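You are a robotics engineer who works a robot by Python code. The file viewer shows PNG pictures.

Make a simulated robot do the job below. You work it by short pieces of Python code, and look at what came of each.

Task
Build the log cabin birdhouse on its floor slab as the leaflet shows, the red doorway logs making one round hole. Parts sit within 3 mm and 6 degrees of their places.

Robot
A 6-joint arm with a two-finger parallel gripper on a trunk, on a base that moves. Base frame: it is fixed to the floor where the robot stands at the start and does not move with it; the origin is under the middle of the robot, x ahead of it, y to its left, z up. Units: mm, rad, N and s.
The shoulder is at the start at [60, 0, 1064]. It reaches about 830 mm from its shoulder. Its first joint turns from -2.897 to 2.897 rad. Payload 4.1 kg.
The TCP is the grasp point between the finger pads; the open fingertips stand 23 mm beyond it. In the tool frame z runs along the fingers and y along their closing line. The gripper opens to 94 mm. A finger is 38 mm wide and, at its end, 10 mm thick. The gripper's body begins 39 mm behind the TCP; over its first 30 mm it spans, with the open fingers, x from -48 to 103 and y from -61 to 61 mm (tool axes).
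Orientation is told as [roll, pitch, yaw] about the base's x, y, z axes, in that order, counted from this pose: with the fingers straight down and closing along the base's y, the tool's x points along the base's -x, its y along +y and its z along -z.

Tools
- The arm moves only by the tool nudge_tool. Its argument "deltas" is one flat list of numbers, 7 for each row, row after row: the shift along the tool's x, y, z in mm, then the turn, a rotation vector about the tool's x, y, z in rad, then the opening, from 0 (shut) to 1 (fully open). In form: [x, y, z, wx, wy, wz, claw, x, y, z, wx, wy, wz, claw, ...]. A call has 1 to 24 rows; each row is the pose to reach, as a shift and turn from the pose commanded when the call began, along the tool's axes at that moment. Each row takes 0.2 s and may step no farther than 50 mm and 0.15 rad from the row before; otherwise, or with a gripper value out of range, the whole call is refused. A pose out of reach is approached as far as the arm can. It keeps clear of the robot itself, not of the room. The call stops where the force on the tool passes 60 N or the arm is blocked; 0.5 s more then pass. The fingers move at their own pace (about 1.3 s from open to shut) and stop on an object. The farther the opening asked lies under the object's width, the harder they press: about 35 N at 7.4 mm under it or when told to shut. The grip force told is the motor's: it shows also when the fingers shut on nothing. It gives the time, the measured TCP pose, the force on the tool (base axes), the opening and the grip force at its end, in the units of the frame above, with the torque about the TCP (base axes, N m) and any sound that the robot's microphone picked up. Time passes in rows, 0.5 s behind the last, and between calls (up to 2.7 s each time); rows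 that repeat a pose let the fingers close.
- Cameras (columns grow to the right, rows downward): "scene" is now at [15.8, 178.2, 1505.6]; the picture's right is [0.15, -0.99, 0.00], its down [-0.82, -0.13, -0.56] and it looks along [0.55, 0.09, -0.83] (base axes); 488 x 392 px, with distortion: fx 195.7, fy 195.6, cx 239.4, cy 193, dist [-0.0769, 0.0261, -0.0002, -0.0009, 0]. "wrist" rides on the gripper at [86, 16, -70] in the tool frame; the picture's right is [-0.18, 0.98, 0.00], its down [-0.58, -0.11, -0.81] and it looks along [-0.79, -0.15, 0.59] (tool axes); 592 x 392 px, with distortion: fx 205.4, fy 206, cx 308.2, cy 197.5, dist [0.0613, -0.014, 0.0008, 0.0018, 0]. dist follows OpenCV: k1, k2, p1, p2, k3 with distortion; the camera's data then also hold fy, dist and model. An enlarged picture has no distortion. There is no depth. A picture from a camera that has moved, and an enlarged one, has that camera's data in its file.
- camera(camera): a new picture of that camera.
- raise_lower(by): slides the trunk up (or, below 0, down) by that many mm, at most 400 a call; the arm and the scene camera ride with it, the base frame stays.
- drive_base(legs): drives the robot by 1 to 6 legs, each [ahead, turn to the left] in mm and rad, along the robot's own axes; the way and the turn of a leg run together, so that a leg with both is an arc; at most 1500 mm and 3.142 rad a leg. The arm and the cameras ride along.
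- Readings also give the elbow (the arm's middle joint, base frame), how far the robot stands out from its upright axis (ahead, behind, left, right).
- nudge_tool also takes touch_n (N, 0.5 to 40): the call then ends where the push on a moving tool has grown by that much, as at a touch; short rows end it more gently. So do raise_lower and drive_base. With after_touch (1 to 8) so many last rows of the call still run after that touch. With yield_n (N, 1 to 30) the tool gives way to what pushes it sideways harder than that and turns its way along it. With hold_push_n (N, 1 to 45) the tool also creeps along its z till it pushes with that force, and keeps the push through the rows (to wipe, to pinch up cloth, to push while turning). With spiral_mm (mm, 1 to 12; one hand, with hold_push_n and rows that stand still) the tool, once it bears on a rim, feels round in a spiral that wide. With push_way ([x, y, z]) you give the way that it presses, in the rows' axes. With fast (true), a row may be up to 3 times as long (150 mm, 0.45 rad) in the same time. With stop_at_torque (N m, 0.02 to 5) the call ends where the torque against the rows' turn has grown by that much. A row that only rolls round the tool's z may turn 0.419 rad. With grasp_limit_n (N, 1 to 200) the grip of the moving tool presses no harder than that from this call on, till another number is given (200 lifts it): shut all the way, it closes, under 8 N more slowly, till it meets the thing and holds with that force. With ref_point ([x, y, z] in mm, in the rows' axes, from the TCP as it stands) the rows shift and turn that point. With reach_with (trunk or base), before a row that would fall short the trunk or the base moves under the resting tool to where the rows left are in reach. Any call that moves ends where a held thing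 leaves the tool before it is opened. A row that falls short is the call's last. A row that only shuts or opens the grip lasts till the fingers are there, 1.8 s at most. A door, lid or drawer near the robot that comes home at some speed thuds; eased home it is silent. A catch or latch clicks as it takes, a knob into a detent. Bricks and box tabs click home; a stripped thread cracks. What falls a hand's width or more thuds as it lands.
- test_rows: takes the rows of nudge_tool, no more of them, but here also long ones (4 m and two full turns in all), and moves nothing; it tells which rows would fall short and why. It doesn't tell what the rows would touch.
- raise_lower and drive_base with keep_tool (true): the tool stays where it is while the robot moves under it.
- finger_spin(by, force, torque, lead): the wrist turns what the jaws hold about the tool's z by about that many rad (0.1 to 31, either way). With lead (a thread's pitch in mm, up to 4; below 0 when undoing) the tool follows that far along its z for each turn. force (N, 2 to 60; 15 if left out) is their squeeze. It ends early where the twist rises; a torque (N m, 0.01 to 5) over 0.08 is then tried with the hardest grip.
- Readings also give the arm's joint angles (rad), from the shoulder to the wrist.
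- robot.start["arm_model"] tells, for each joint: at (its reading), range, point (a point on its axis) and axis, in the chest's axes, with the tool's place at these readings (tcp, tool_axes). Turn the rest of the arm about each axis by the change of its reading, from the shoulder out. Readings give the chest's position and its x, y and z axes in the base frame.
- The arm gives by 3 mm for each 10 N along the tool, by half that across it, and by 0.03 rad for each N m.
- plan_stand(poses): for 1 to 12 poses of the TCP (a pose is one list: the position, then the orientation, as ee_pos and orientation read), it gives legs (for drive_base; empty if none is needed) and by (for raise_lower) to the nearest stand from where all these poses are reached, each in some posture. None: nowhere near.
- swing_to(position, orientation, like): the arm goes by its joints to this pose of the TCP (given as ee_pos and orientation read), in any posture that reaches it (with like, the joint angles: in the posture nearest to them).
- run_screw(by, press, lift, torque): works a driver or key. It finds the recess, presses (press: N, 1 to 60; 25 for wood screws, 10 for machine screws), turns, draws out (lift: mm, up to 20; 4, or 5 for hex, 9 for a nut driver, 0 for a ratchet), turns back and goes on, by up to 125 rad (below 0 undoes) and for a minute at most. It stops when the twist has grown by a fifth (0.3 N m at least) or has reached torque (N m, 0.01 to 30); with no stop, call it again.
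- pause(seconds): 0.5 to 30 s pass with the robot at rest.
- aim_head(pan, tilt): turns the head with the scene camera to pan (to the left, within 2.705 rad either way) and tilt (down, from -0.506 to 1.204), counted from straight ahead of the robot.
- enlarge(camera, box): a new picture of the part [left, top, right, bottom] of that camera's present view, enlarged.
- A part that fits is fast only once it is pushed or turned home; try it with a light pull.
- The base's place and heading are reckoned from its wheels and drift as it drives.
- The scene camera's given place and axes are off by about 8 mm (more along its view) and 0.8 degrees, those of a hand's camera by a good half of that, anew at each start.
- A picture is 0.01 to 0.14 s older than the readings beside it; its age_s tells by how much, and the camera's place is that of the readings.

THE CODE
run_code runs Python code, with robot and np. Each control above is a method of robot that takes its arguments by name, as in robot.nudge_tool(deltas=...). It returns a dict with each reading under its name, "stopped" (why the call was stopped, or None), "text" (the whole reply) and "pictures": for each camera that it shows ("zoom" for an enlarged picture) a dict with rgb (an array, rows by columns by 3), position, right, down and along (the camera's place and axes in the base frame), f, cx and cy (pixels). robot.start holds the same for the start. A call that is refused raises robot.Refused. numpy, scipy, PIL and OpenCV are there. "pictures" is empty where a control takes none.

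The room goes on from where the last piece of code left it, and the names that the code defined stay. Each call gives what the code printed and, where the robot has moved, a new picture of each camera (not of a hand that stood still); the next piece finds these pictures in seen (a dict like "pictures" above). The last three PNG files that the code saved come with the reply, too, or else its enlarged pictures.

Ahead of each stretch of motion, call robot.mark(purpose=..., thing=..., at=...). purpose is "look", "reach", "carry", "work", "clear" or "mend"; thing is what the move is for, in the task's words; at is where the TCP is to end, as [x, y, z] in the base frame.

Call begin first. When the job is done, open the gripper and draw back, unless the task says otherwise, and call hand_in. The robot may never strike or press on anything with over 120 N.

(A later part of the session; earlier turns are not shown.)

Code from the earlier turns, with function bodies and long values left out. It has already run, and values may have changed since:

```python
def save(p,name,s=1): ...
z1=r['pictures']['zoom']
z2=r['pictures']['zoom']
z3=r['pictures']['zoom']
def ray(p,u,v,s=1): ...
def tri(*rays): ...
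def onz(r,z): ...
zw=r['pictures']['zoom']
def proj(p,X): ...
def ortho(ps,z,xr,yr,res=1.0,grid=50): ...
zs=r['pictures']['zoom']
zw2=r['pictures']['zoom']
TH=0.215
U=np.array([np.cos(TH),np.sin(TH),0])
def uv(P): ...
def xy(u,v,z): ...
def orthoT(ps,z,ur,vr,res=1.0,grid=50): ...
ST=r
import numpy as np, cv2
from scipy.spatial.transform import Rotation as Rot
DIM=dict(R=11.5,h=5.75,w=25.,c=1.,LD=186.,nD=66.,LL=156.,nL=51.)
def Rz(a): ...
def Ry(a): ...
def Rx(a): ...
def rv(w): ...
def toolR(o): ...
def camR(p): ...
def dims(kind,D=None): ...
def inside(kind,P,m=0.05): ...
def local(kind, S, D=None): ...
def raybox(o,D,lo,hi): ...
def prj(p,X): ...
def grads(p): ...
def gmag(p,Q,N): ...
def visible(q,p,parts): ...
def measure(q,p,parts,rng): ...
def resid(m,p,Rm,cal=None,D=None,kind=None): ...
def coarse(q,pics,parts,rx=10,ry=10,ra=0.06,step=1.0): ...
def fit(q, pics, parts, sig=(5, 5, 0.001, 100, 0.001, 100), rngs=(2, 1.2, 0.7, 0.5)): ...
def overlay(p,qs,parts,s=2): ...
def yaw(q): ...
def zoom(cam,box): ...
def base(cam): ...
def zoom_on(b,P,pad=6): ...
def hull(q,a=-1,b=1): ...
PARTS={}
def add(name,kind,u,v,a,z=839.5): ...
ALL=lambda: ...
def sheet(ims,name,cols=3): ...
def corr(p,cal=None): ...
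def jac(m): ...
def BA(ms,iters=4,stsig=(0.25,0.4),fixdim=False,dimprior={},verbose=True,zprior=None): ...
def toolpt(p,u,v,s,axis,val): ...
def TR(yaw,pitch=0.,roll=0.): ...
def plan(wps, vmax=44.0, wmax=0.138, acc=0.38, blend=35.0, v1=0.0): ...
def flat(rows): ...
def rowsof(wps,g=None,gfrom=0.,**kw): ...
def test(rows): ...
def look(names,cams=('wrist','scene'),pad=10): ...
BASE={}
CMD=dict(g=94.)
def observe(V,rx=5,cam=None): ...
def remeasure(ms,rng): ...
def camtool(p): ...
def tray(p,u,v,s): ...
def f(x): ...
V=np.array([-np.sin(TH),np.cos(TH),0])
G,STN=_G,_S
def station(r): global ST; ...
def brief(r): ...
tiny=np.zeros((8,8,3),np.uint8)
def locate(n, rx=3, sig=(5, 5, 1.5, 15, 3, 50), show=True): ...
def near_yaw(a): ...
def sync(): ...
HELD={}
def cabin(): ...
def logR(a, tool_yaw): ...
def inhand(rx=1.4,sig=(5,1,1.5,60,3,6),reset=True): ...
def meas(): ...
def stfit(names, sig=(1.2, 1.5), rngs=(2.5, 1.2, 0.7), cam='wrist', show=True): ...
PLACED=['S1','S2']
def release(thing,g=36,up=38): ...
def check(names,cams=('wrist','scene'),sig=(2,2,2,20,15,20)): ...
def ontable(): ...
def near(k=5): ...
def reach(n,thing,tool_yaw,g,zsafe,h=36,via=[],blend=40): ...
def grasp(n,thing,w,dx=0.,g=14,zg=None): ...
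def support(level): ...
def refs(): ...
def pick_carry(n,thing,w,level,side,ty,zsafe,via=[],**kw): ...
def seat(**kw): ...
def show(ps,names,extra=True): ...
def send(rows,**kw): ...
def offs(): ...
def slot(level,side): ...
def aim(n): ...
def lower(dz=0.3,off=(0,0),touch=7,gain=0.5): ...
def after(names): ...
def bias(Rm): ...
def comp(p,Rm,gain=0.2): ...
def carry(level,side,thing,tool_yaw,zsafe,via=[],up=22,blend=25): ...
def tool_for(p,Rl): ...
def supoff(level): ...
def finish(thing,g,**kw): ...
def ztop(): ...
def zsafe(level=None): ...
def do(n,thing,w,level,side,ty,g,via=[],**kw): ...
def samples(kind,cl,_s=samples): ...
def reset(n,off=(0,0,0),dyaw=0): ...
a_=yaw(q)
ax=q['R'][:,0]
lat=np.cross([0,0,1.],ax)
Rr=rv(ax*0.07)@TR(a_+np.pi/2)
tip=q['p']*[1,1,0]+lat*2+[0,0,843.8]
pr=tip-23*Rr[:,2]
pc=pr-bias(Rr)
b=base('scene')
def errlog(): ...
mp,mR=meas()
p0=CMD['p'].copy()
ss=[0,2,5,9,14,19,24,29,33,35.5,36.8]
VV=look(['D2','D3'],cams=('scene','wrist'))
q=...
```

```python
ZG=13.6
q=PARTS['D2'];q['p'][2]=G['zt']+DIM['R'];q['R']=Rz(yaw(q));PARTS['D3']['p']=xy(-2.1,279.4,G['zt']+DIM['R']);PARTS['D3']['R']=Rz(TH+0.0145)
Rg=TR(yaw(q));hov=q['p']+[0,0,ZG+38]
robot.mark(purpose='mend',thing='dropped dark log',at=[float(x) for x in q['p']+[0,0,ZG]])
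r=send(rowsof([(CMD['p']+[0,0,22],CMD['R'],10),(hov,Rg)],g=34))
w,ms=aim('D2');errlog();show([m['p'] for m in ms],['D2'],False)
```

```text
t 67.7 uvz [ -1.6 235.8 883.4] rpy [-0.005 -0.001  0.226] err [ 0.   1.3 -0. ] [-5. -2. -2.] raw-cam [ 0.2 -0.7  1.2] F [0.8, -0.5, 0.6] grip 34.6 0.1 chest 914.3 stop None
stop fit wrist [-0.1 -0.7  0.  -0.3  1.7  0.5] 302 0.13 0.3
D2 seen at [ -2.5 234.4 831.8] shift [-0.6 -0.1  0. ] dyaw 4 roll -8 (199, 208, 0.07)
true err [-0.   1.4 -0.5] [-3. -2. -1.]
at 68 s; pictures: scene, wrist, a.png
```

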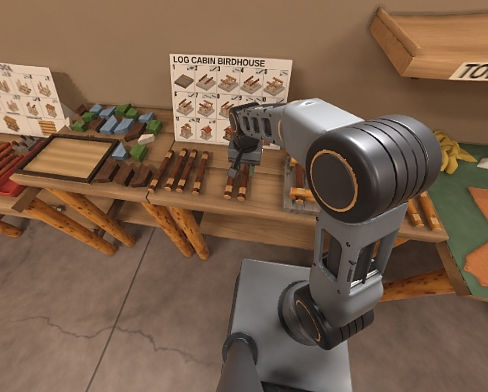

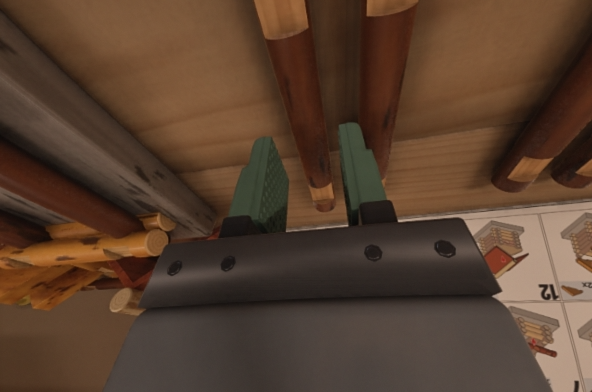

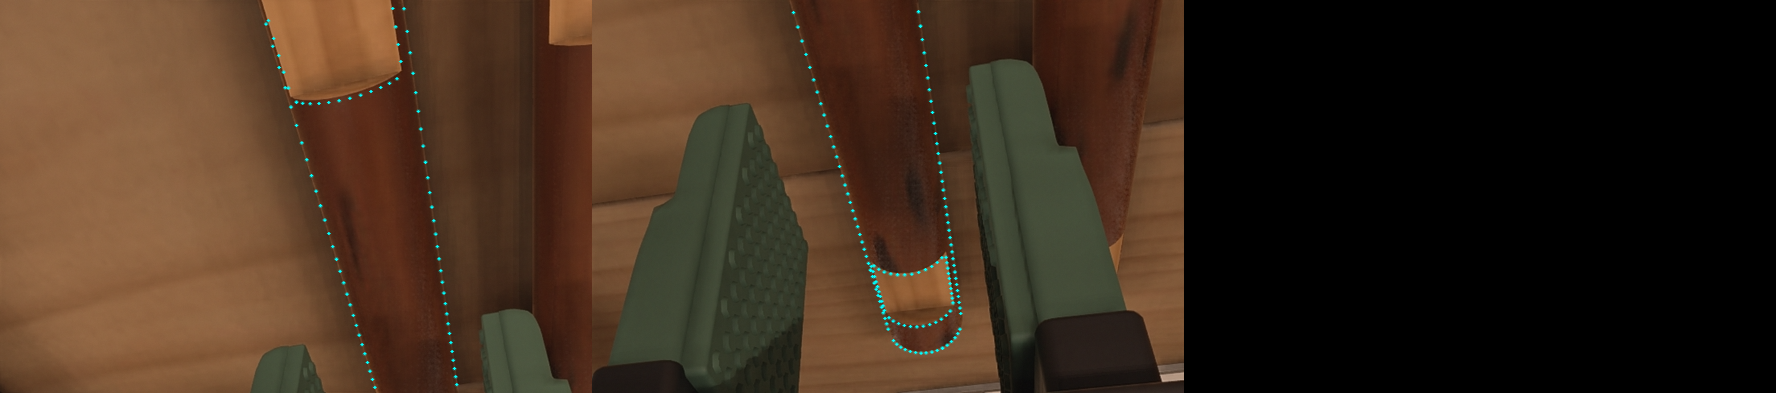

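```python
CMD['p']=CMD['p']-0.6*U+1.6*V+[0,0,-0.5]
grasp.__defaults__=(0.,17.5,None)
def carry(level,side,thing,tool_yaw,zsafe,via=[],up=22,blend=25):
    p,a=slot(level,side);Rl=logR(a,tool_yaw);pt,Rm=tool_for(p,Rl);HELD['slot']=(level,side,tool_yaw);pc=pt-bias(Rm)
    s=CMD['p'].copy();s[2]=zsafe;e=pc.copy();e[2]=max(zsafe,pt[2]+up+10)
    rows=rowsof([(s,CMD['R'],blend)]+via+[(e,Rm,blend),(pc+[0,0,up],Rm)],acc=0.24)
    robot.mark(purpose='carry',thing=thing,at=[float(x) for x in pt]);r=send(rows);sync();return r
def zsafe(level=None): return (ztop() if level is None else max(ztop(),850+12*level))+42
ps=pick_carry('D2','dark log',w,3,1,TH,zsafe(3))
show(ps,['D2']+PLACED)
```

```text
t 69.9 uvz [ -2.6 233.6 845. ] rpy [0.004 0.002 0.227] err [ 0.5 -0.8 -0.4] [ 3.  3. -5.] raw-cam [ 0.9  1.1 -0.2] F [1.0, -0.3, 0.2] grip 22.3 20.6 chest 914.3 stop None
  >> mean force: [-0.16, -0.09, -0.03]
in hand [-0.33 -0.31 13.19] [22. -1. -1.] (87, 89, 0.06)
t 72.3 uvz [ -0.9  57.7 920.1] rpy [-0.     0.002  0.229] err [ 1.7 -0.7 -1.7] [-1.  2. -1.] raw-cam [-0.8 -1.   1.5] F [0.0, 0.5, -1.0] grip 22.3 20.9 chest 914.3 stop None
stop fit wrist [-0.4 -0.3 -1.8 -1.7  2.   0.8] 534 0.09 0.21
in hand [-0.1  -0.04 12.83] [-25.   1.   1.] (84, 85, 0.06)
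log - place: u,v,z [-0.65 -0.54 21.69] yaw -1.5 pitch -1.7 roll 26 | true err [-0.  -0.9 -0.7] [1. 0. 0.]
at 72 s; pictures: scene, wrist, a.png
```

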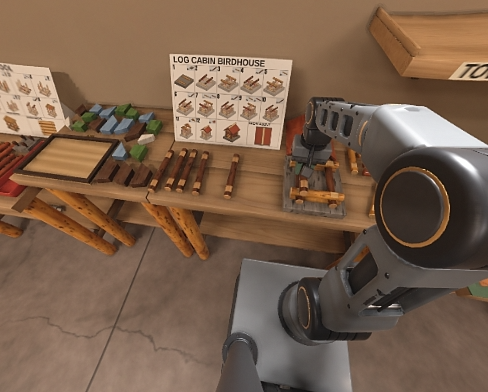

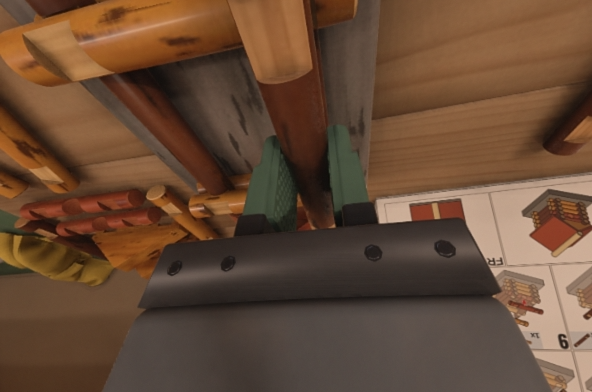

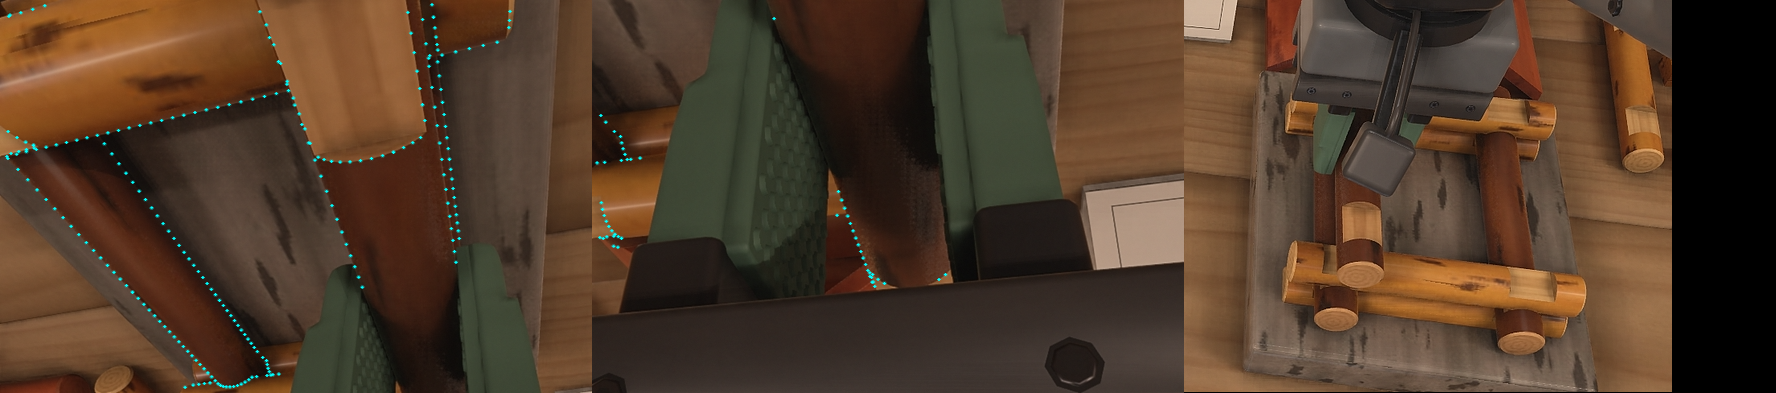

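```python
check.__defaults__=(('wrist','scene'),(0.6,0.6,0.3,8,3,4))
ok,ps=finish('dark log',36)
if ok: r=reach('D3','dark log',TH,36,zsafe()-3,h=38);w,ms=aim('D3');errlog()
show(ps[-1:]+[m['p'] for m in ms[:1]],['D2','D3'],False)
```

```text
t 74.1 uvz [ -1.4  59.2 899.8] rpy [0.001 0.001 0.229] err [ 0.5  0.6 -0.1] [ 1.  2. -3.] raw-cam [ 1.4  0.1 -0.3] F [-0.5, -0.7, -0.9] grip 22.3 20.7 chest 914.3 stop None
stop fit wrist [-1.  -0.  -0.8 -1.2  1.4  0.2] 488 0.09 0.23
in hand [-0.08 -0.01 12.79] [-25.   2.   0.] (85, 85, 0.05)
log - place: u,v,z [-0.39  0.17  0.96] yaw -1.5 pitch -1.4 roll 26 | true err [-0.1 -0.2  0.5] [ 2.  1. -2.]
t 75.9 uvz [ -2.   58.  937.4] rpy [0.    0.001 0.228] err [ 0.2 -0.7 -0.4] [ 0.  1. -4.] raw-cam [0.2 0.3 0.1] F [-0.4, 0.1, 0.0] grip 36.2 0.0 chest 914.3 stop None
stop fit wrist [ 0.7  0.  -0.1  0.3  0.7 -1.3] 418 0.07 0.17
stop fit scene [-0.1  0.2 -0.1  0.1  0.3  0. ] 1153 0.12 0.3
D4 (1, -1) off [ 0.6  0.1 -0.3] yaw -1 pitch 2 roll -7 (183, 189, 0.09)
L1 (2, -1) off [ 1.   0.2 -0.3] yaw 0 pitch -1 roll 3 (290, 302, 0.09)
L2 (2, 1) off [-0.  -0.1  0.1] yaw 4 pitch 1 roll 3 (67, 67, 0.05)
D2 (3, 1) off [-0.7  0.1  0.8] yaw -2 pitch -2 roll 1 (305, 323, 0.1)
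t 78.1 uvz [ -1.2 277.5 882.9] rpy [-0.     0.001  0.229] err [ 1.3 -1.7 -0.5] [-1.  1. -0.] raw-cam [0.4 1.5 0.4] F [0.9, -0.4, -0.2] grip 36.2 0.1 chest 914.3 stop None
stop fit wrist [ 0.5 -0.9 -1.   0.5  1.1  0.2] 633 0.16 0.32
D3 seen at [ -2.4 279.5 832.2] shift [-0.3  0.1  0.5] dyaw 2 roll -3 (201, 210, 0.07)
true err [-0.4 -1.1 -0.6] [0. 2. 1.]
at 78 s; pictures: scene, wrist, a.png
```

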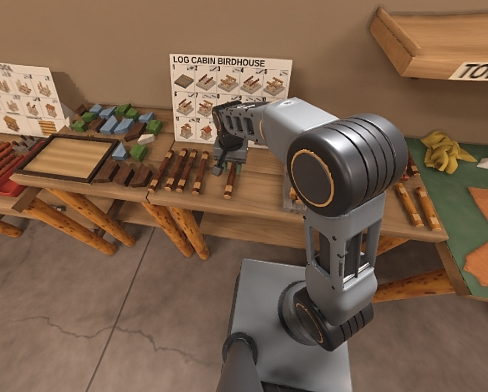

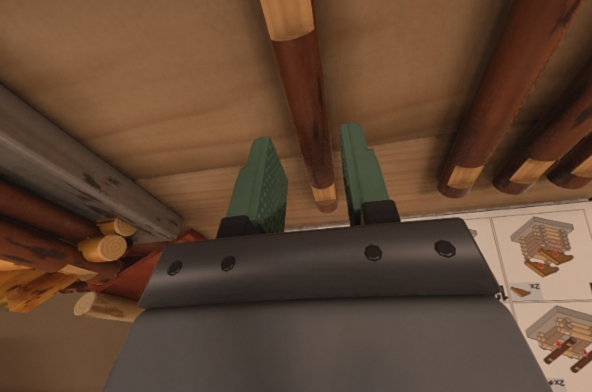

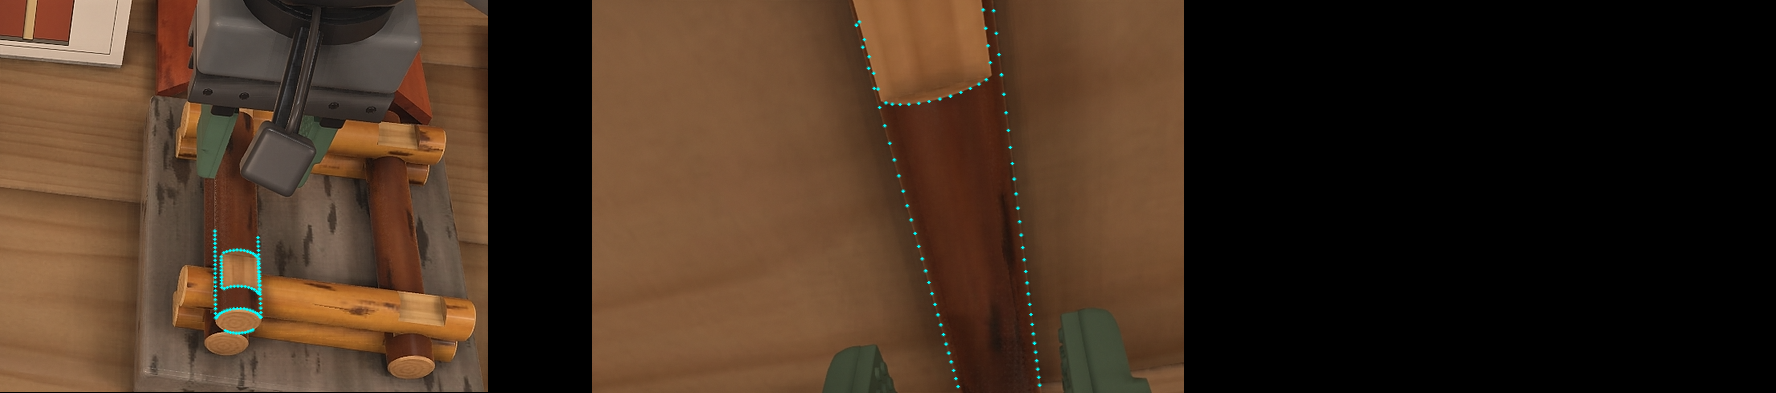

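```python
BW_=np.array([0.8,-0.8]);BD=np.array([-0.6,0.4])
def bias(Rm):
    a=np.arctan2(-Rm[1,0],-Rm[0,0])-TH;b=BW_+Rz(a)[:2,:2]@BD;return b[0]*U+b[1]*V
_rel=release
def release(thing,g=36,up=38):
    n=HELD['n'];r=_rel(thing,g,up);q=PARTS[n];q['p'][2]=slot(*q['slot'])[0][2];return r
check.__defaults__=(('wrist','scene'),(0.6,0.6,0.5,8,3,4))
PARTS['D2']['p'][2]-=0.6
ok,ps=do('D3','dark log',w,3,-1,TH,40)
if ok: r=reach('L3','light log',TH,40,zsafe()-3,h=38);w,ms=aim('L3');errlog()
show(ps[-1:]+[m['p'] for m in ms[:1]],['L3','D3'])
```

```text
t 80.5 uvz [ -3.7 278.7 846. ] rpy [-0.001  0.002  0.229] err [-0.9 -1.6 -0. ] [-2.  2. -3.] raw-cam [0.6 0.8 0.5] F [0.2, -0.2, -0.7] grip 22.3 20.5 chest 914.3 stop None
  >> mean force: [0.14, -0.08, 0.12]
in hand [-0.74 -0.1  13.2 ] [-17.   2.   2.] (90, 90, 0.05)
t 83.5 uvz [ -1.  -42.  921.8] rpy [0.001 0.003 0.228] err [ 0.2 -0.7  0.4] [-0.  4. -4.] raw-cam [ 0.9 -0.1  0.7] F [-0.1, 0.3, 0.3] grip 22.3 20.7 chest 914.3 stop None
stop fit wrist [ 0.8 -0.3 -0.4  0.4 -0.3 -1.7] 653 0.14 0.34
in hand [-0.78 -0.08 13.23] [-24.   2.   2.] (109, 115, 0.05)
log - place: u,v,z [-0.61  0.45 22.33] yaw -3.8 pitch -6.3 roll 23 | true err [-0.4  0.   0.4] [-2.  5. -3.]
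t 85.1 uvz [ -0.  -43.3 899.9] rpy [-0.     0.001  0.238] err [ 1.1 -1.8  0.2] [-1.  2.  5.] raw-cam [-0.8  2.   0.5] F [0.1, -0.8, 0.5] grip 22.3 19.6 chest 914.3 stop None
stop fit wrist [ 1.8 -0.4 -0.9  2.3 -1.5  0.3] 695 0.11 0.29
in hand [-0.75 -0.11 13.17] [-22.   3.   2.] (105, 115, 0.05)
log - place: u,v,z [-0.09  0.16  0.48] yaw 3.8 pitch -5.6 roll 22 | true err [-0.2 -0.2  0.2] [-2.  5.  4.]
t 87.1 uvz [ -1.  -41.7 937.7] rpy [0.    0.003 0.239] err [-0.3 -0.4  0. ] [-1.  4.  6.] raw-cam [ 0.3 -0.5 -0.1] F [0.5, -0.5, -0.4] grip 40.1 0.2 chest 914.3 stop None
stop fit wrist [-0.6  0.5  0.2 -1.1  0.2  1.4] 496 0.08 0.27
stop fit scene [-0.   0.4  0.3  0.5  0.1 -0.1] 928 0.12 0.3
L1 (2, -1) off [ 0.6  0.1 -0.2] yaw -2 pitch -2 roll 3 (149, 159, 0.11)
L2 (2, 1) off [-0.6  0.1  0.4] yaw 5 pitch 0 roll 3 (151, 161, 0.17)
D2 (3, 1) off [-0.   0.1 -0. ] yaw 2 pitch 2 roll 6 (409, 422, 0.14)
D3 (3, -1) off [-0.  -0.  -0.1] yaw 7 pitch 4 roll 1 (302, 307, 0.1)
t 88.9 uvz [ -16.2 -209.4  882.1] rpy [-0.001 -0.003 -0.154] err [ 1.3 -1.4 -1.3] [-2. -3.  7.] raw-cam [ 0.6 -0.7  1.3] F [0.2, 1.0, 0.6] grip 40.1 0.1 chest 914.3 stop None
stop fit wrist [-0.2  0.9 -0.5 -0.3 -0.3  1.1] 536 0.05 0.19
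L3 seen at [ -17.4 -207.7  832.2] shift [-0.2  0.1  0.4] dyaw -1 roll 4 (216, 217, 0.08)
true err [ 1.  -1.8 -0.3] [-1. -3.  6.]
at 89 s; pictures: scene, wrist, a.png
```

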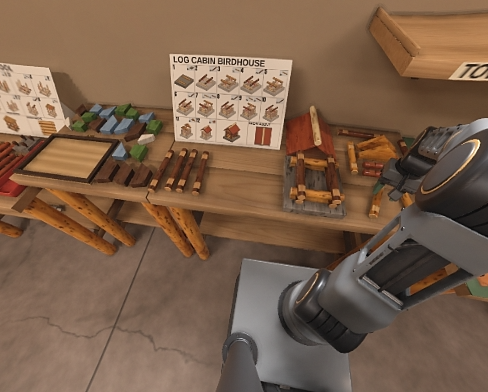

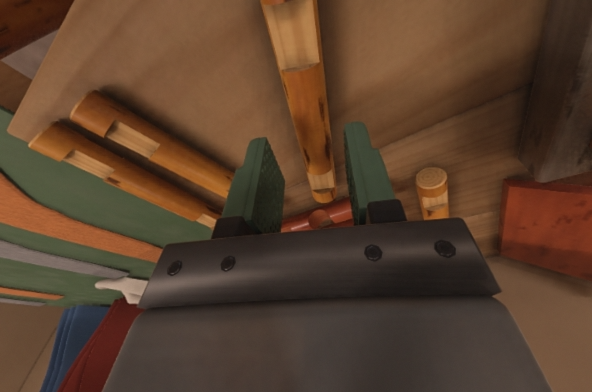

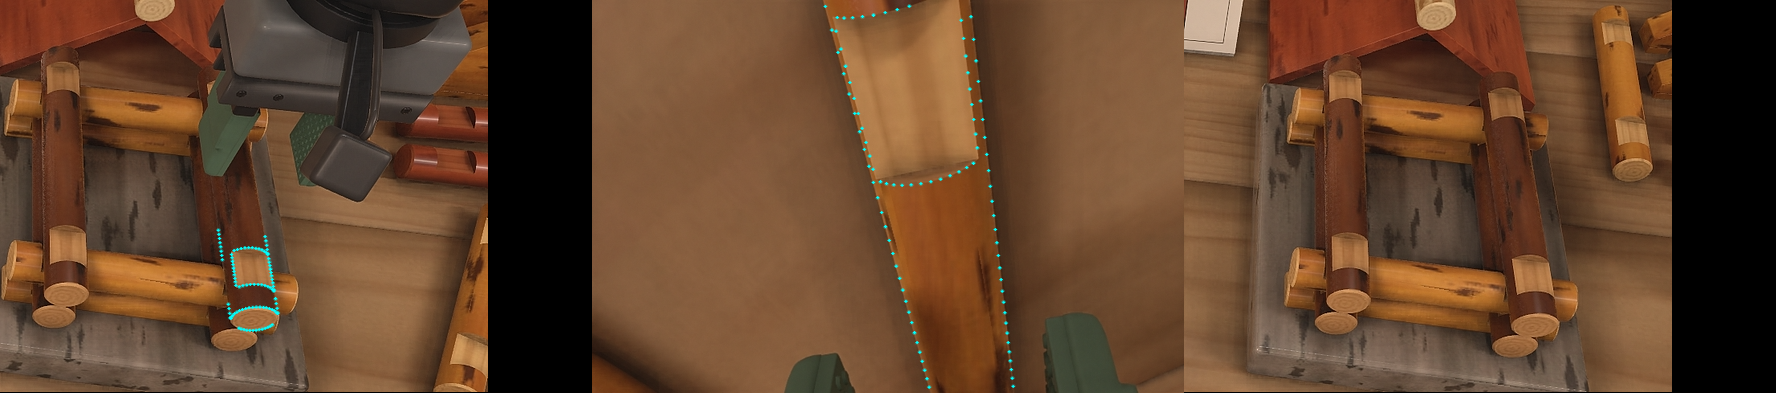

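```python
stfit(['S1','D2','D3','L1','L2','D5','D6','D8','L6'],cam='scene');ROOFS=zoom('scene',[272,100,352,166])
ok,ps=do('L3','light log',w,4,-1,TH-np.pi/2,40)
if ok: r=reach('L4','light log',TH,40,zsafe()-3,h=38);w,ms=aim('L4');errlog()
show(ps[-1:]+[m['p'] for m in ms[:1]],['L3','L4'])
```

```text
stop fit scene [-0.2  0.5  0.2  0.8  0.3 -0.3] 1589 0.13 0.32
t 91.5 uvz [ -15.9 -207.   846.4] rpy [-0.002 -0.002 -0.164] err [1.9 0.5 0.6] [-2. -2. -2.] raw-cam [ 0.5 -0.9  0.3] F [0.2, -0.1, -0.1] grip 22.2 20.4 chest 914.3 stop None
  >> mean force: [0.04, -0.2, 0.39]
in hand [ 0.41 -0.18 14.48] [-23.   6.   5.] (113, 116, 0.07)
t 94.9 uvz [-66.3   6.4 935. ] rpy [-0.003 -0.    -1.331] err [ 0.7 -0.6  0.2] [2. 4. 4.] raw-cam [-1.2 -0.1  1. ] F [0.4, 1.2, -0.2] grip 22.2 20.8 chest 914.3 stop None
stop fit wrist [-1.1  0.6  0.4 -0.4 -0.9 -0.6] 566 0.09 0.21
in hand [ 0.36 -0.19 14.53] [-161.    7.    5.] (108, 118, 0.06)
log - place: u,v,z [-2.   -0.95 22.41] yaw 4.0 pitch -6.8 roll 156 | true err [-0.7 -1.1  0.5] [1. 5. 3.]
Traceback (most recent call last):
  File "code34", line 7, in finish
    l=HELD['slot'][0];n=HELD['n'];o=supoff(l);r,d,ps=seat(off=o,**kw)
                                                     ~~~~^^^^^^^^^^^^
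  File "code26", line 31, in seat
    r=lower(**kw);stfit(refs());ps=inhand(0);d,da=offs();return r,d,ps
  File "code31", line 8, in lower
    return send(rows,touch_n=touch)
  File "code27", line 7, in send
    ch=rows[i:i+24];p0=CMD['p'].copy();r=robot.nudge_tool(deltas=flat(ch),**kw);station(r)
                                         ~~~~~~~~~~~~~~~~^^^^^^^^^^^^^^^^^^^^^^
Refused: row 1 steps farther than a row can; nothing moved
at 95 s; pictures: scene, wrist, 838_zoom.png, 840_zoom.png, 841_zoom.png
```

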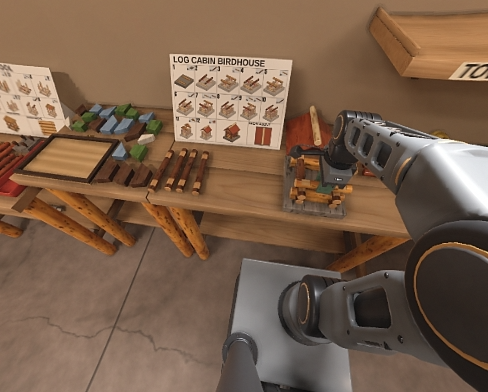

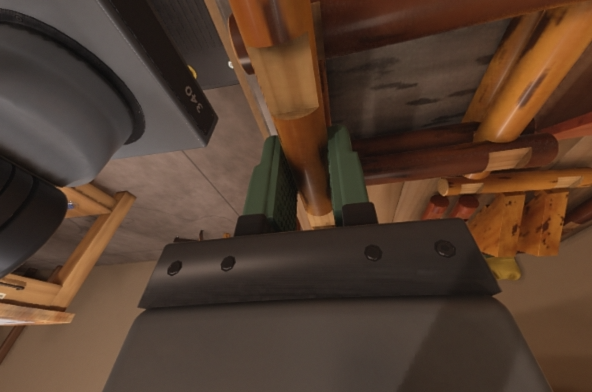

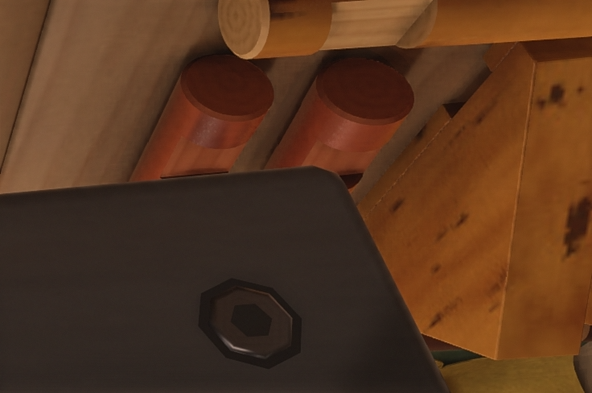

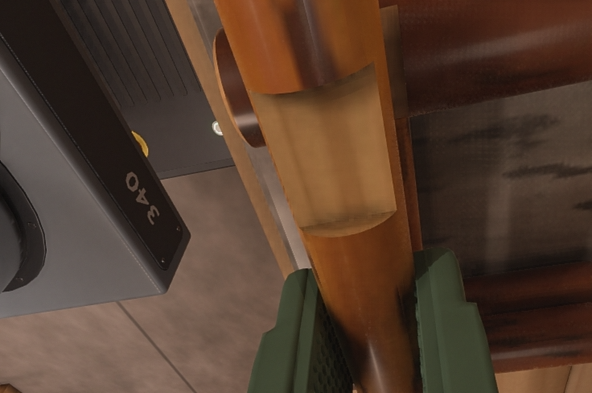

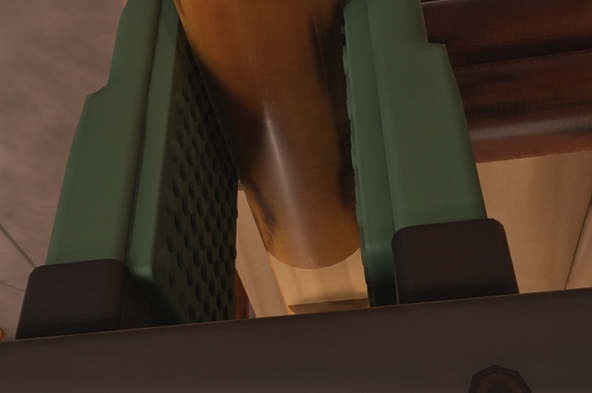

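```python
station(dict(ST,ee_pos=ST['raw_pos'],orientation=ST['raw_ori']))
ps=inhand(0,sig=(5,1,1.5,200,3,6));ps=inhand(0,sig=(5,1,1.5,200,3,6))
stfit(['S1','D2','L2','D5','D6','D8'],cam='scene')
q=dict(PARTS['L3']);pp=look(['L3'],cams=('scene',))['L3'];fit(q,pp,ALL(),sig=(3,3,.5,200,3,10));print(uv(q['p']),uv(PARTS['L3']['p']),np.arcsin(q['R'][2,1]),q['fit'])
sheet([overlay(p,[PARTS['L3']],ALL(),1) for p in ps]+[pp[0]['rgb']],'a.png')
```

```text
in hand [ 0.4  -0.16 14.49] [-169.    7.    5.] (108, 118, 0.06)
in hand [ 0.41 -0.16 14.47] [-169.    8.    5.] (108, 118, 0.06)
stop fit scene [-0.   0.4  0.3  0.6 -0.  -0.1] 762 0.12 0.28
Traceback (most recent call last):
  File "code46", line 5, in <module>
    q=dict(PARTS['L3']);pp=look(['L3'],cams=('scene',))['L3'];fit(q,pp,ALL(),sig=(3,3,.5,200,3,10));print(uv(q['p']),uv(PARTS['L3']['p']),np.arcsin(q['R'][2,1]),q['fit'])
                           ~~~~~~~~~~~~~~~~~~~~~~~~~~~~^^^^^^
KeyError: 'L3'
at 95 s; pictures: 856_zoom.png, 857_zoom.png, 859_zoom.png
```

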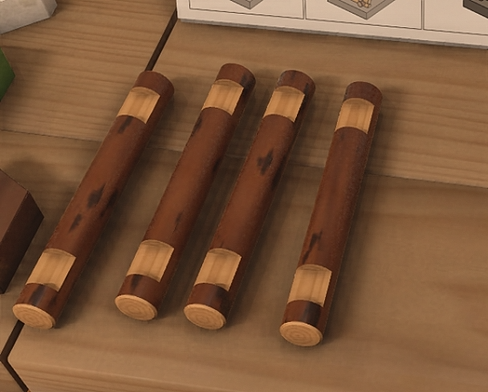

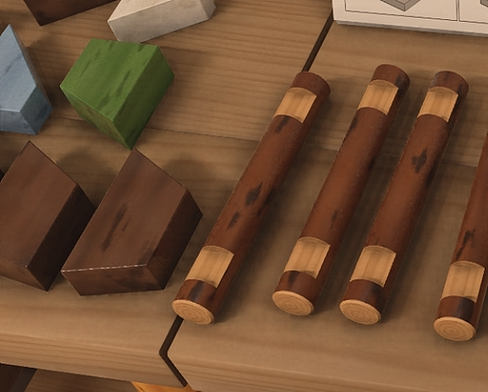

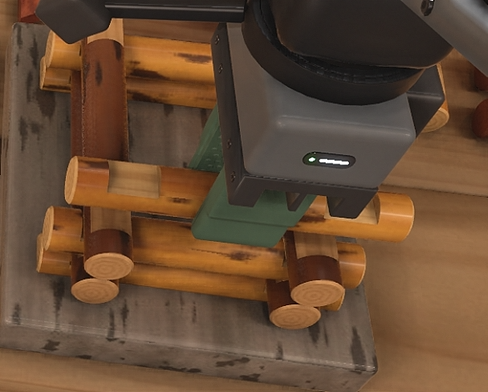

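```python
def lower(dz=0.3,off=(0,0),touch=7,gain=0.2):
    l,s,ty=HELD['slot'];p,a=slot(l,s);p=p+off[0]*U+off[1]*V+[0,0,dz];pt,Rm=tool_for(p,logR(a,ty));pc,Rc=comp(pt,Rm,gain)
    c0=CMD['p']+CMD['R']@HELD['p'];c1=pc+Rc@HELD['p'];h=c0[2]-c1[2];w=Rot.from_matrix(Rc@CMD['R'].T).as_rotvec()
    k=max(2,int(np.ceil(np.linalg.norm(w)/0.06)));rows=[]
    for i in range(1,k+1):
        t=i/k;Ri=rv(w*t)@CMD['R'];c=c0+(c1-c0)*min(1,1.5*t);c[2]=c1[2]+h+(min(12,h)-h)*t;rows.append((c-Ri@HELD['p'],Ri,CMD['g']))
    rows+=[(pc+[0,0,z],Rc,CMD['g']) for z in(8.5,5.5,3,1.2,0) if z<h]
    return send(rows,touch_n=touch)
ok,ps=finish('light log',40)
if ok: r=reach('L4','light log',TH,40,zsafe()-3,h=38);w,ms=aim('L4');errlog()
show(ps[-1:]+[m['p'] for m in ms[:1]],['L3','L4'])
```

```text
t 96.7 uvz [-63.2   8.5 913.4] rpy [-0.164 -0.002 -1.332] err [0.6 1.3 0.6] [ 6. -2.  3.] raw-cam [-0.1 -2.1  1.6] F [1.2, 0.0, 3.0] grip 22.2 20.2 chest 914.4 stop None
stop fit wrist [-0.3  2.   1.2  0.5 -0.5 -0.8] 308 0.13 0.31
in hand [ 0.41 -0.16 14.41] [-181.    8.    4.] (91, 101, 0.07)
log - place: u,v,z [-0.43 -0.38  1.8 ] yaw 3.4 pitch -6.0 roll 16 | true err [ 0.3 -0.9  1.5] [ 7. -2.  3.]
NOT RELEASED
at 99 s; pictures: scene, wrist, a.png
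```

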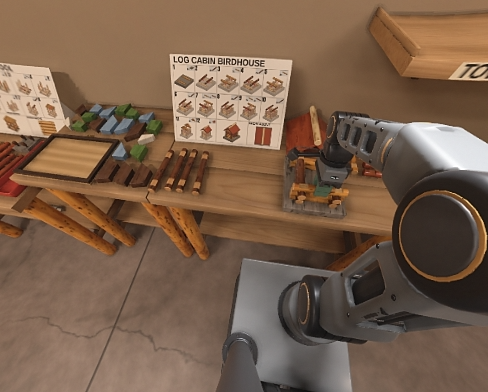

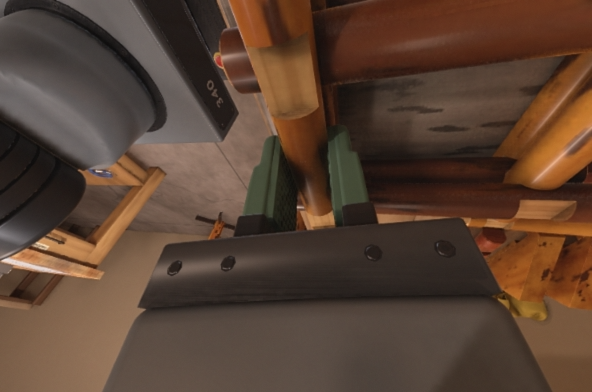

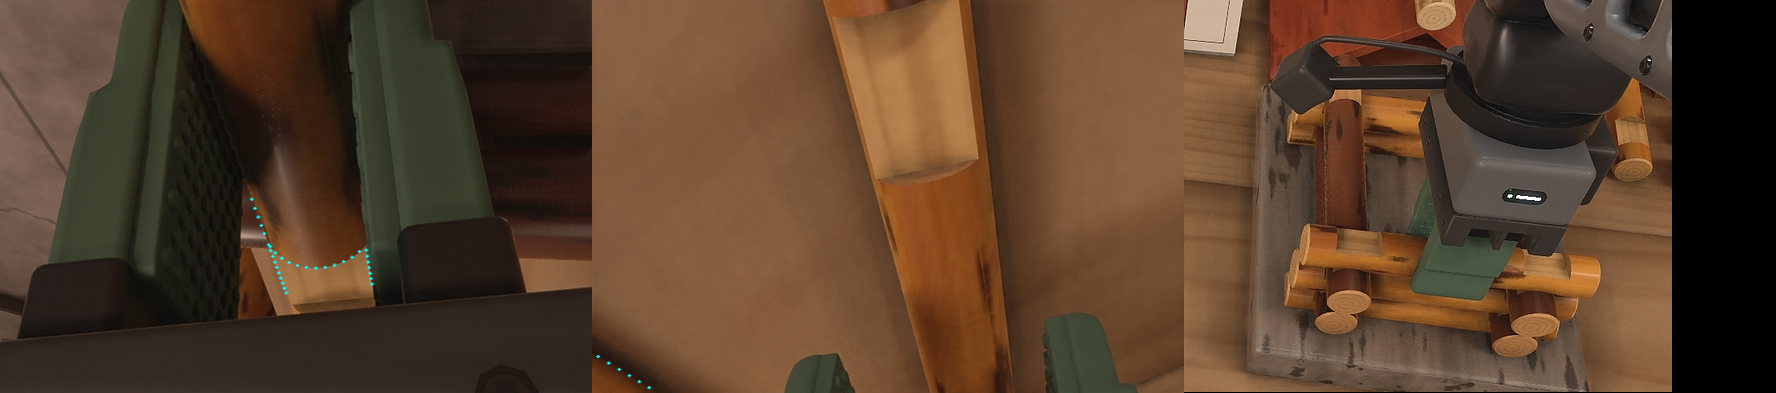

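```python
release('light log',g=40);VV=after(PLACED[-4:])
q=PARTS['L3'];d=uv(q['p'])-uv(slot(4,-1)[0])
if np.abs(d).max()<1.6:
    r=reach('L4','light log',TH,40,zsafe()-3,h=38);w,ms=aim('L4');errlog()
    stfit(['S1','D5','D6','D7','D8','L6'],cam='scene');VV=check(PLACED[2:],cams=('scene',),sig=(.6,.6,1,8,3,4))
show([VV['L3'][-1]]+[m['p'] for m in ms[:1]],['L3','L4'])
```

```text
t 101.8 uvz [-63.1   8.  951.6] rpy [-0.164 -0.002 -1.331] err [0.8 0.8 0.8] [ 6. -3.  4.] raw-cam [-1.6 -1.9  1.1] F [-0.1, -0.2, 0.2] grip 40.3 0.1 chest 914.3 stop None
stop fit wrist [-1.1  0.3  1.4 -0.9 -0.4 -0.6] 302 0.08 0.24
stop fit scene [-0.1  0.3  0.2  0.4  0.3 -0.2] 906 0.11 0.28
L2 (2, 1) off [-0.9  0.7  1.1] yaw 6 pitch 1 roll 4 (107, 109, 0.11)
D2 (3, 1) off [-1.  -0.   0.3] yaw 4 pitch 1 roll 6 (144, 156, 0.1)
D3 (3, -1) off [ 0.2 -0.3 -0.8] yaw 7 pitch 1 roll 1 (184, 191, 0.08)
L3 (4, -1) off [-0.6 -0.2 -0.3] yaw 5 pitch -1 roll 4 (358, 382, 0.06)
t 105.3 uvz [ -23.8 -310.2  881.6] rpy [0.002 0.003 0.352] err [-0.3 -2.2 -1.8] [0. 4. 0.] raw-cam [1.4 0.8 1.3] F [-0.1, 0.1, 0.4] grip 40.3 0.1 chest 914.3 stop None
stop fit wrist [ 0.6  1.3  0.1 -0.6  0.6 -0.6] 374 0.1 0.17
L4 seen at [ -23.2 -308.1  832.2] shift [-0.2  0.   0.4] dyaw 0 roll 8 (223, 223, 0.09)
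true err [ 0.1 -1.5 -0.7] [1. 3. 1.]
stop fit scene [-0.1 -0.   0.1 -0.1  0.2 -0.4] 1102 0.1 0.27
D1 (1, 1) off [0.  0.4 0.4] yaw -1 pitch 0 roll -5 (74, 74, 0.09)
D4 (1, -1) off [0.5 0.2 0.4] yaw -4 pitch 5 roll -8 (68, 69, 0.1)
L1 (2, -1) off [ 0.5 -0.1  0.4] yaw 2 pitch -4 roll 1 (67, 71, 0.13)
L2 (2, 1) off [-0.9  0.   0.3] yaw 4 pitch 2 roll 4 (119, 133, 0.11)
D2 (3, 1) off [-1.   0.2 -0. ] yaw 5 pitch -1 roll 14 (197, 205, 0.16)
D3 (3, -1) off [-0.1 -0.1 -0.4] yaw 8 pitch 0 roll -4 (180, 181, 0.13)
L3 (4, -1) off [-0.5 -0.2 -0.8] yaw 5 pitch -1 roll 1 (180, 199, 0.05)
at 105 s; pictures: scene, wrist, a.png
```

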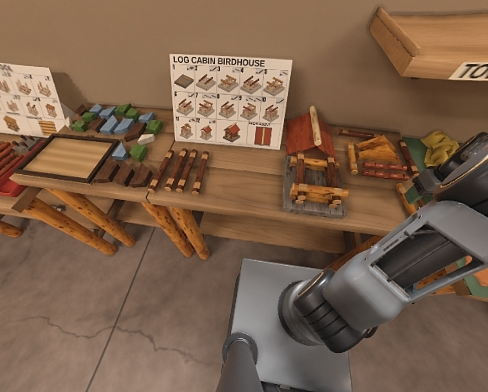

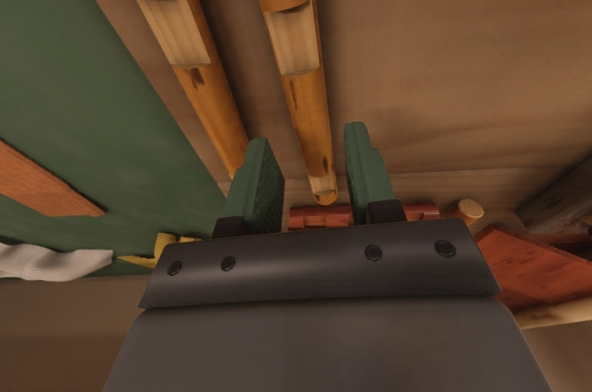

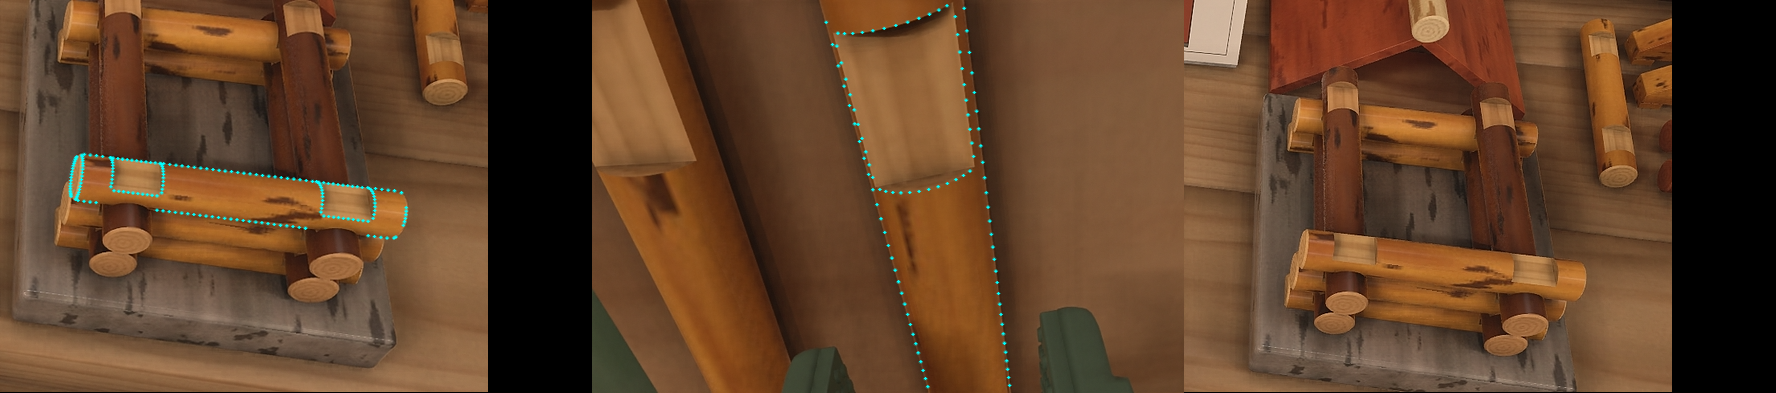

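```python
print([(n,PARTS[n]['slot'][0],round(PARTS[n]['p'][2],1)) for n in PLACED[2:]])
def arm_pts(st=None):
    st=st or ST;Rt=toolR(st['orientation']);W=np.array(st['ee_pos'])-177*Rt[:,2];return W,np.array(st['elbow']),np.array(st['chest position'])+60*np.array(st['chest axes'][0])
za=zoom('scene',[350,110,488,260]);im=cv2.resize(za['rgb'],None,fx=2.4,fy=2.4,interpolation=cv2.INTER_CUBIC);c=corr(za)
W,E,Sh=arm_pts();print(uv(W),uv(E),uv(Sh))
def dot(im,c,P,col,s,txt=''):
    u=(prj(c,np.atleast_2d(P))[0][0]+.5)*s;cv2.circle(im,(int(u[0]),int(u[1])),3,col,-1)
    if txt: cv2.putText(im,txt,(int(u[0])+5,int(u[1])),0,.5,col,1)
for dz in(-177,-138,-70,0,30,50,70): dot(im,c,W+[0,0,dz],(0,255,255),2.4,str(dz))
for t in np.linspace(0,1,8): dot(im,c,W+(E-W)*t,(255,255,0),2.4)
save(im,'a.png')
zs2=zoom('scene',[355,0,488,107]);save(zs2,'b.png',2)
```

```text
[('D1', 1, 862.6), ('D4', 1, 862.7), ('L1', 2, 875.0), ('L2', 2, 874.9), ('D2', 3, 886.9), ('D3', 3, 886.5), ('L3', 4, 897.9)]
[ -23.133 -310.422 1058.59 ] [-251.385  -99.355 1190.2  ] [-368.11     4.196  914.294]
at 105 s; pictures: a.png, b.png
```

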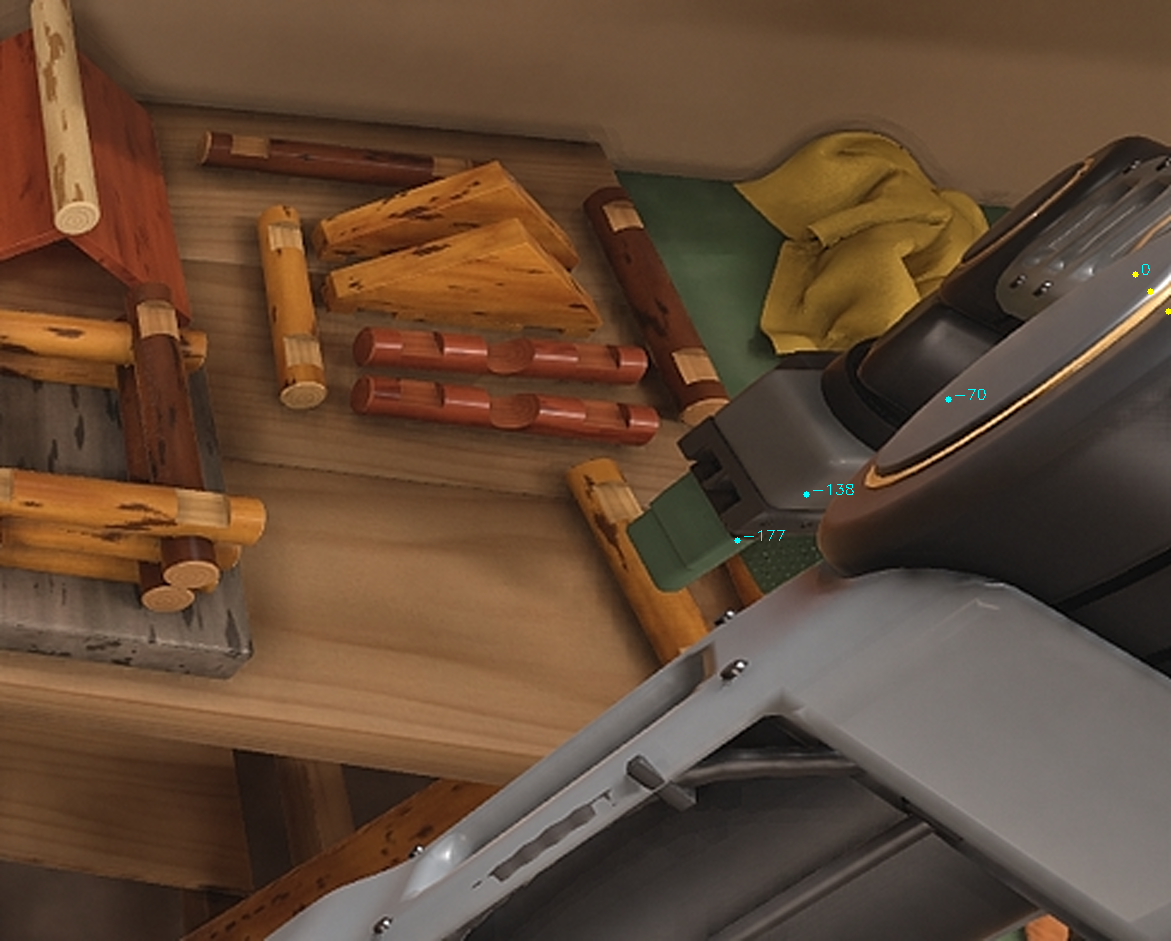

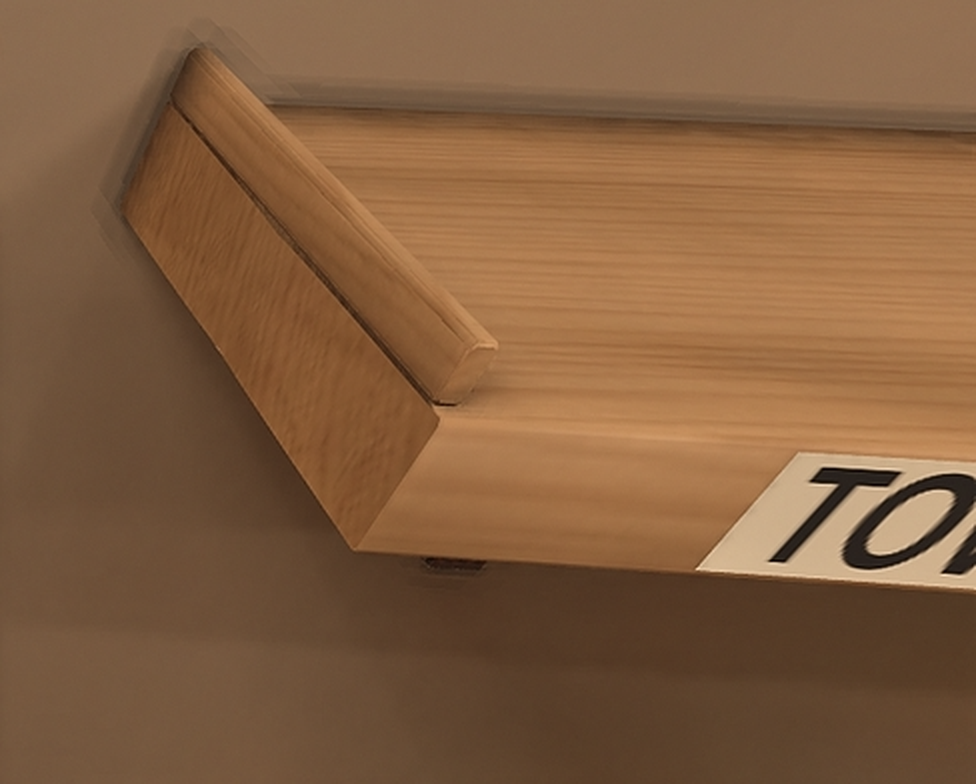

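```python
for p in (zs,z3,z1,z2): p['cam']='scene';p['st']=dict(time_s=0.0)
for p in (zw,zw2): p['cam']='wrist';p['st']=dict(time_s=0.0)
print('front bottom',[uv(x) if i==0 else x for i,x in enumerate(tri(ray(corr(zs),212,447,2),ray(corr(zs2),356,549,2),ray(corr(zw2),999,642,2)))])
print('back bottom',[uv(x) if i==0 else x for i,x in enumerate(tri(ray(corr(zs),88,215,2),ray(corr(zs2),122,210,2)))])
def onu(r,u): o,d=r;return o+d*(u-uv(o)[0])/(d@U)
print('table back',uv(onz(ray(corr(za),597,143,2.4),820)),uv(onz(ray(corr(za),150,103,2.4),820)))
for u_ in(355,365): print(u_,uv(onu(ray(corr(zs2),122,210,2),u_)),uv(onu(ray(corr(zs2),427,568,2),u_)),uv(onu(ray(corr(zs2),483,571,2),u_)))
b=BASE['wrist'];save(zoom('wrist',[400,190,592,392]),'a.png',1.5)
```

```text
front bottom [array([  62.856,  -89.679, 1167.631]), [1.1, 1.3, 0.7]]
back bottom [array([ 379.78 ,  -89.304, 1162.985]), [1.0, 1.0]]
table back [ 372.458 -397.52   820.   ] [365.532 -88.447 820.   ]
355 [ 355.     -79.925 1169.324] [ 355.    -287.522 1045.305] [ 355.    -312.054 1045.823]
365 [ 365.     -83.293 1166.883] [ 365.    -293.574 1041.259] [ 365.    -318.424 1041.785]
at 105 s; pictures: a.png
```

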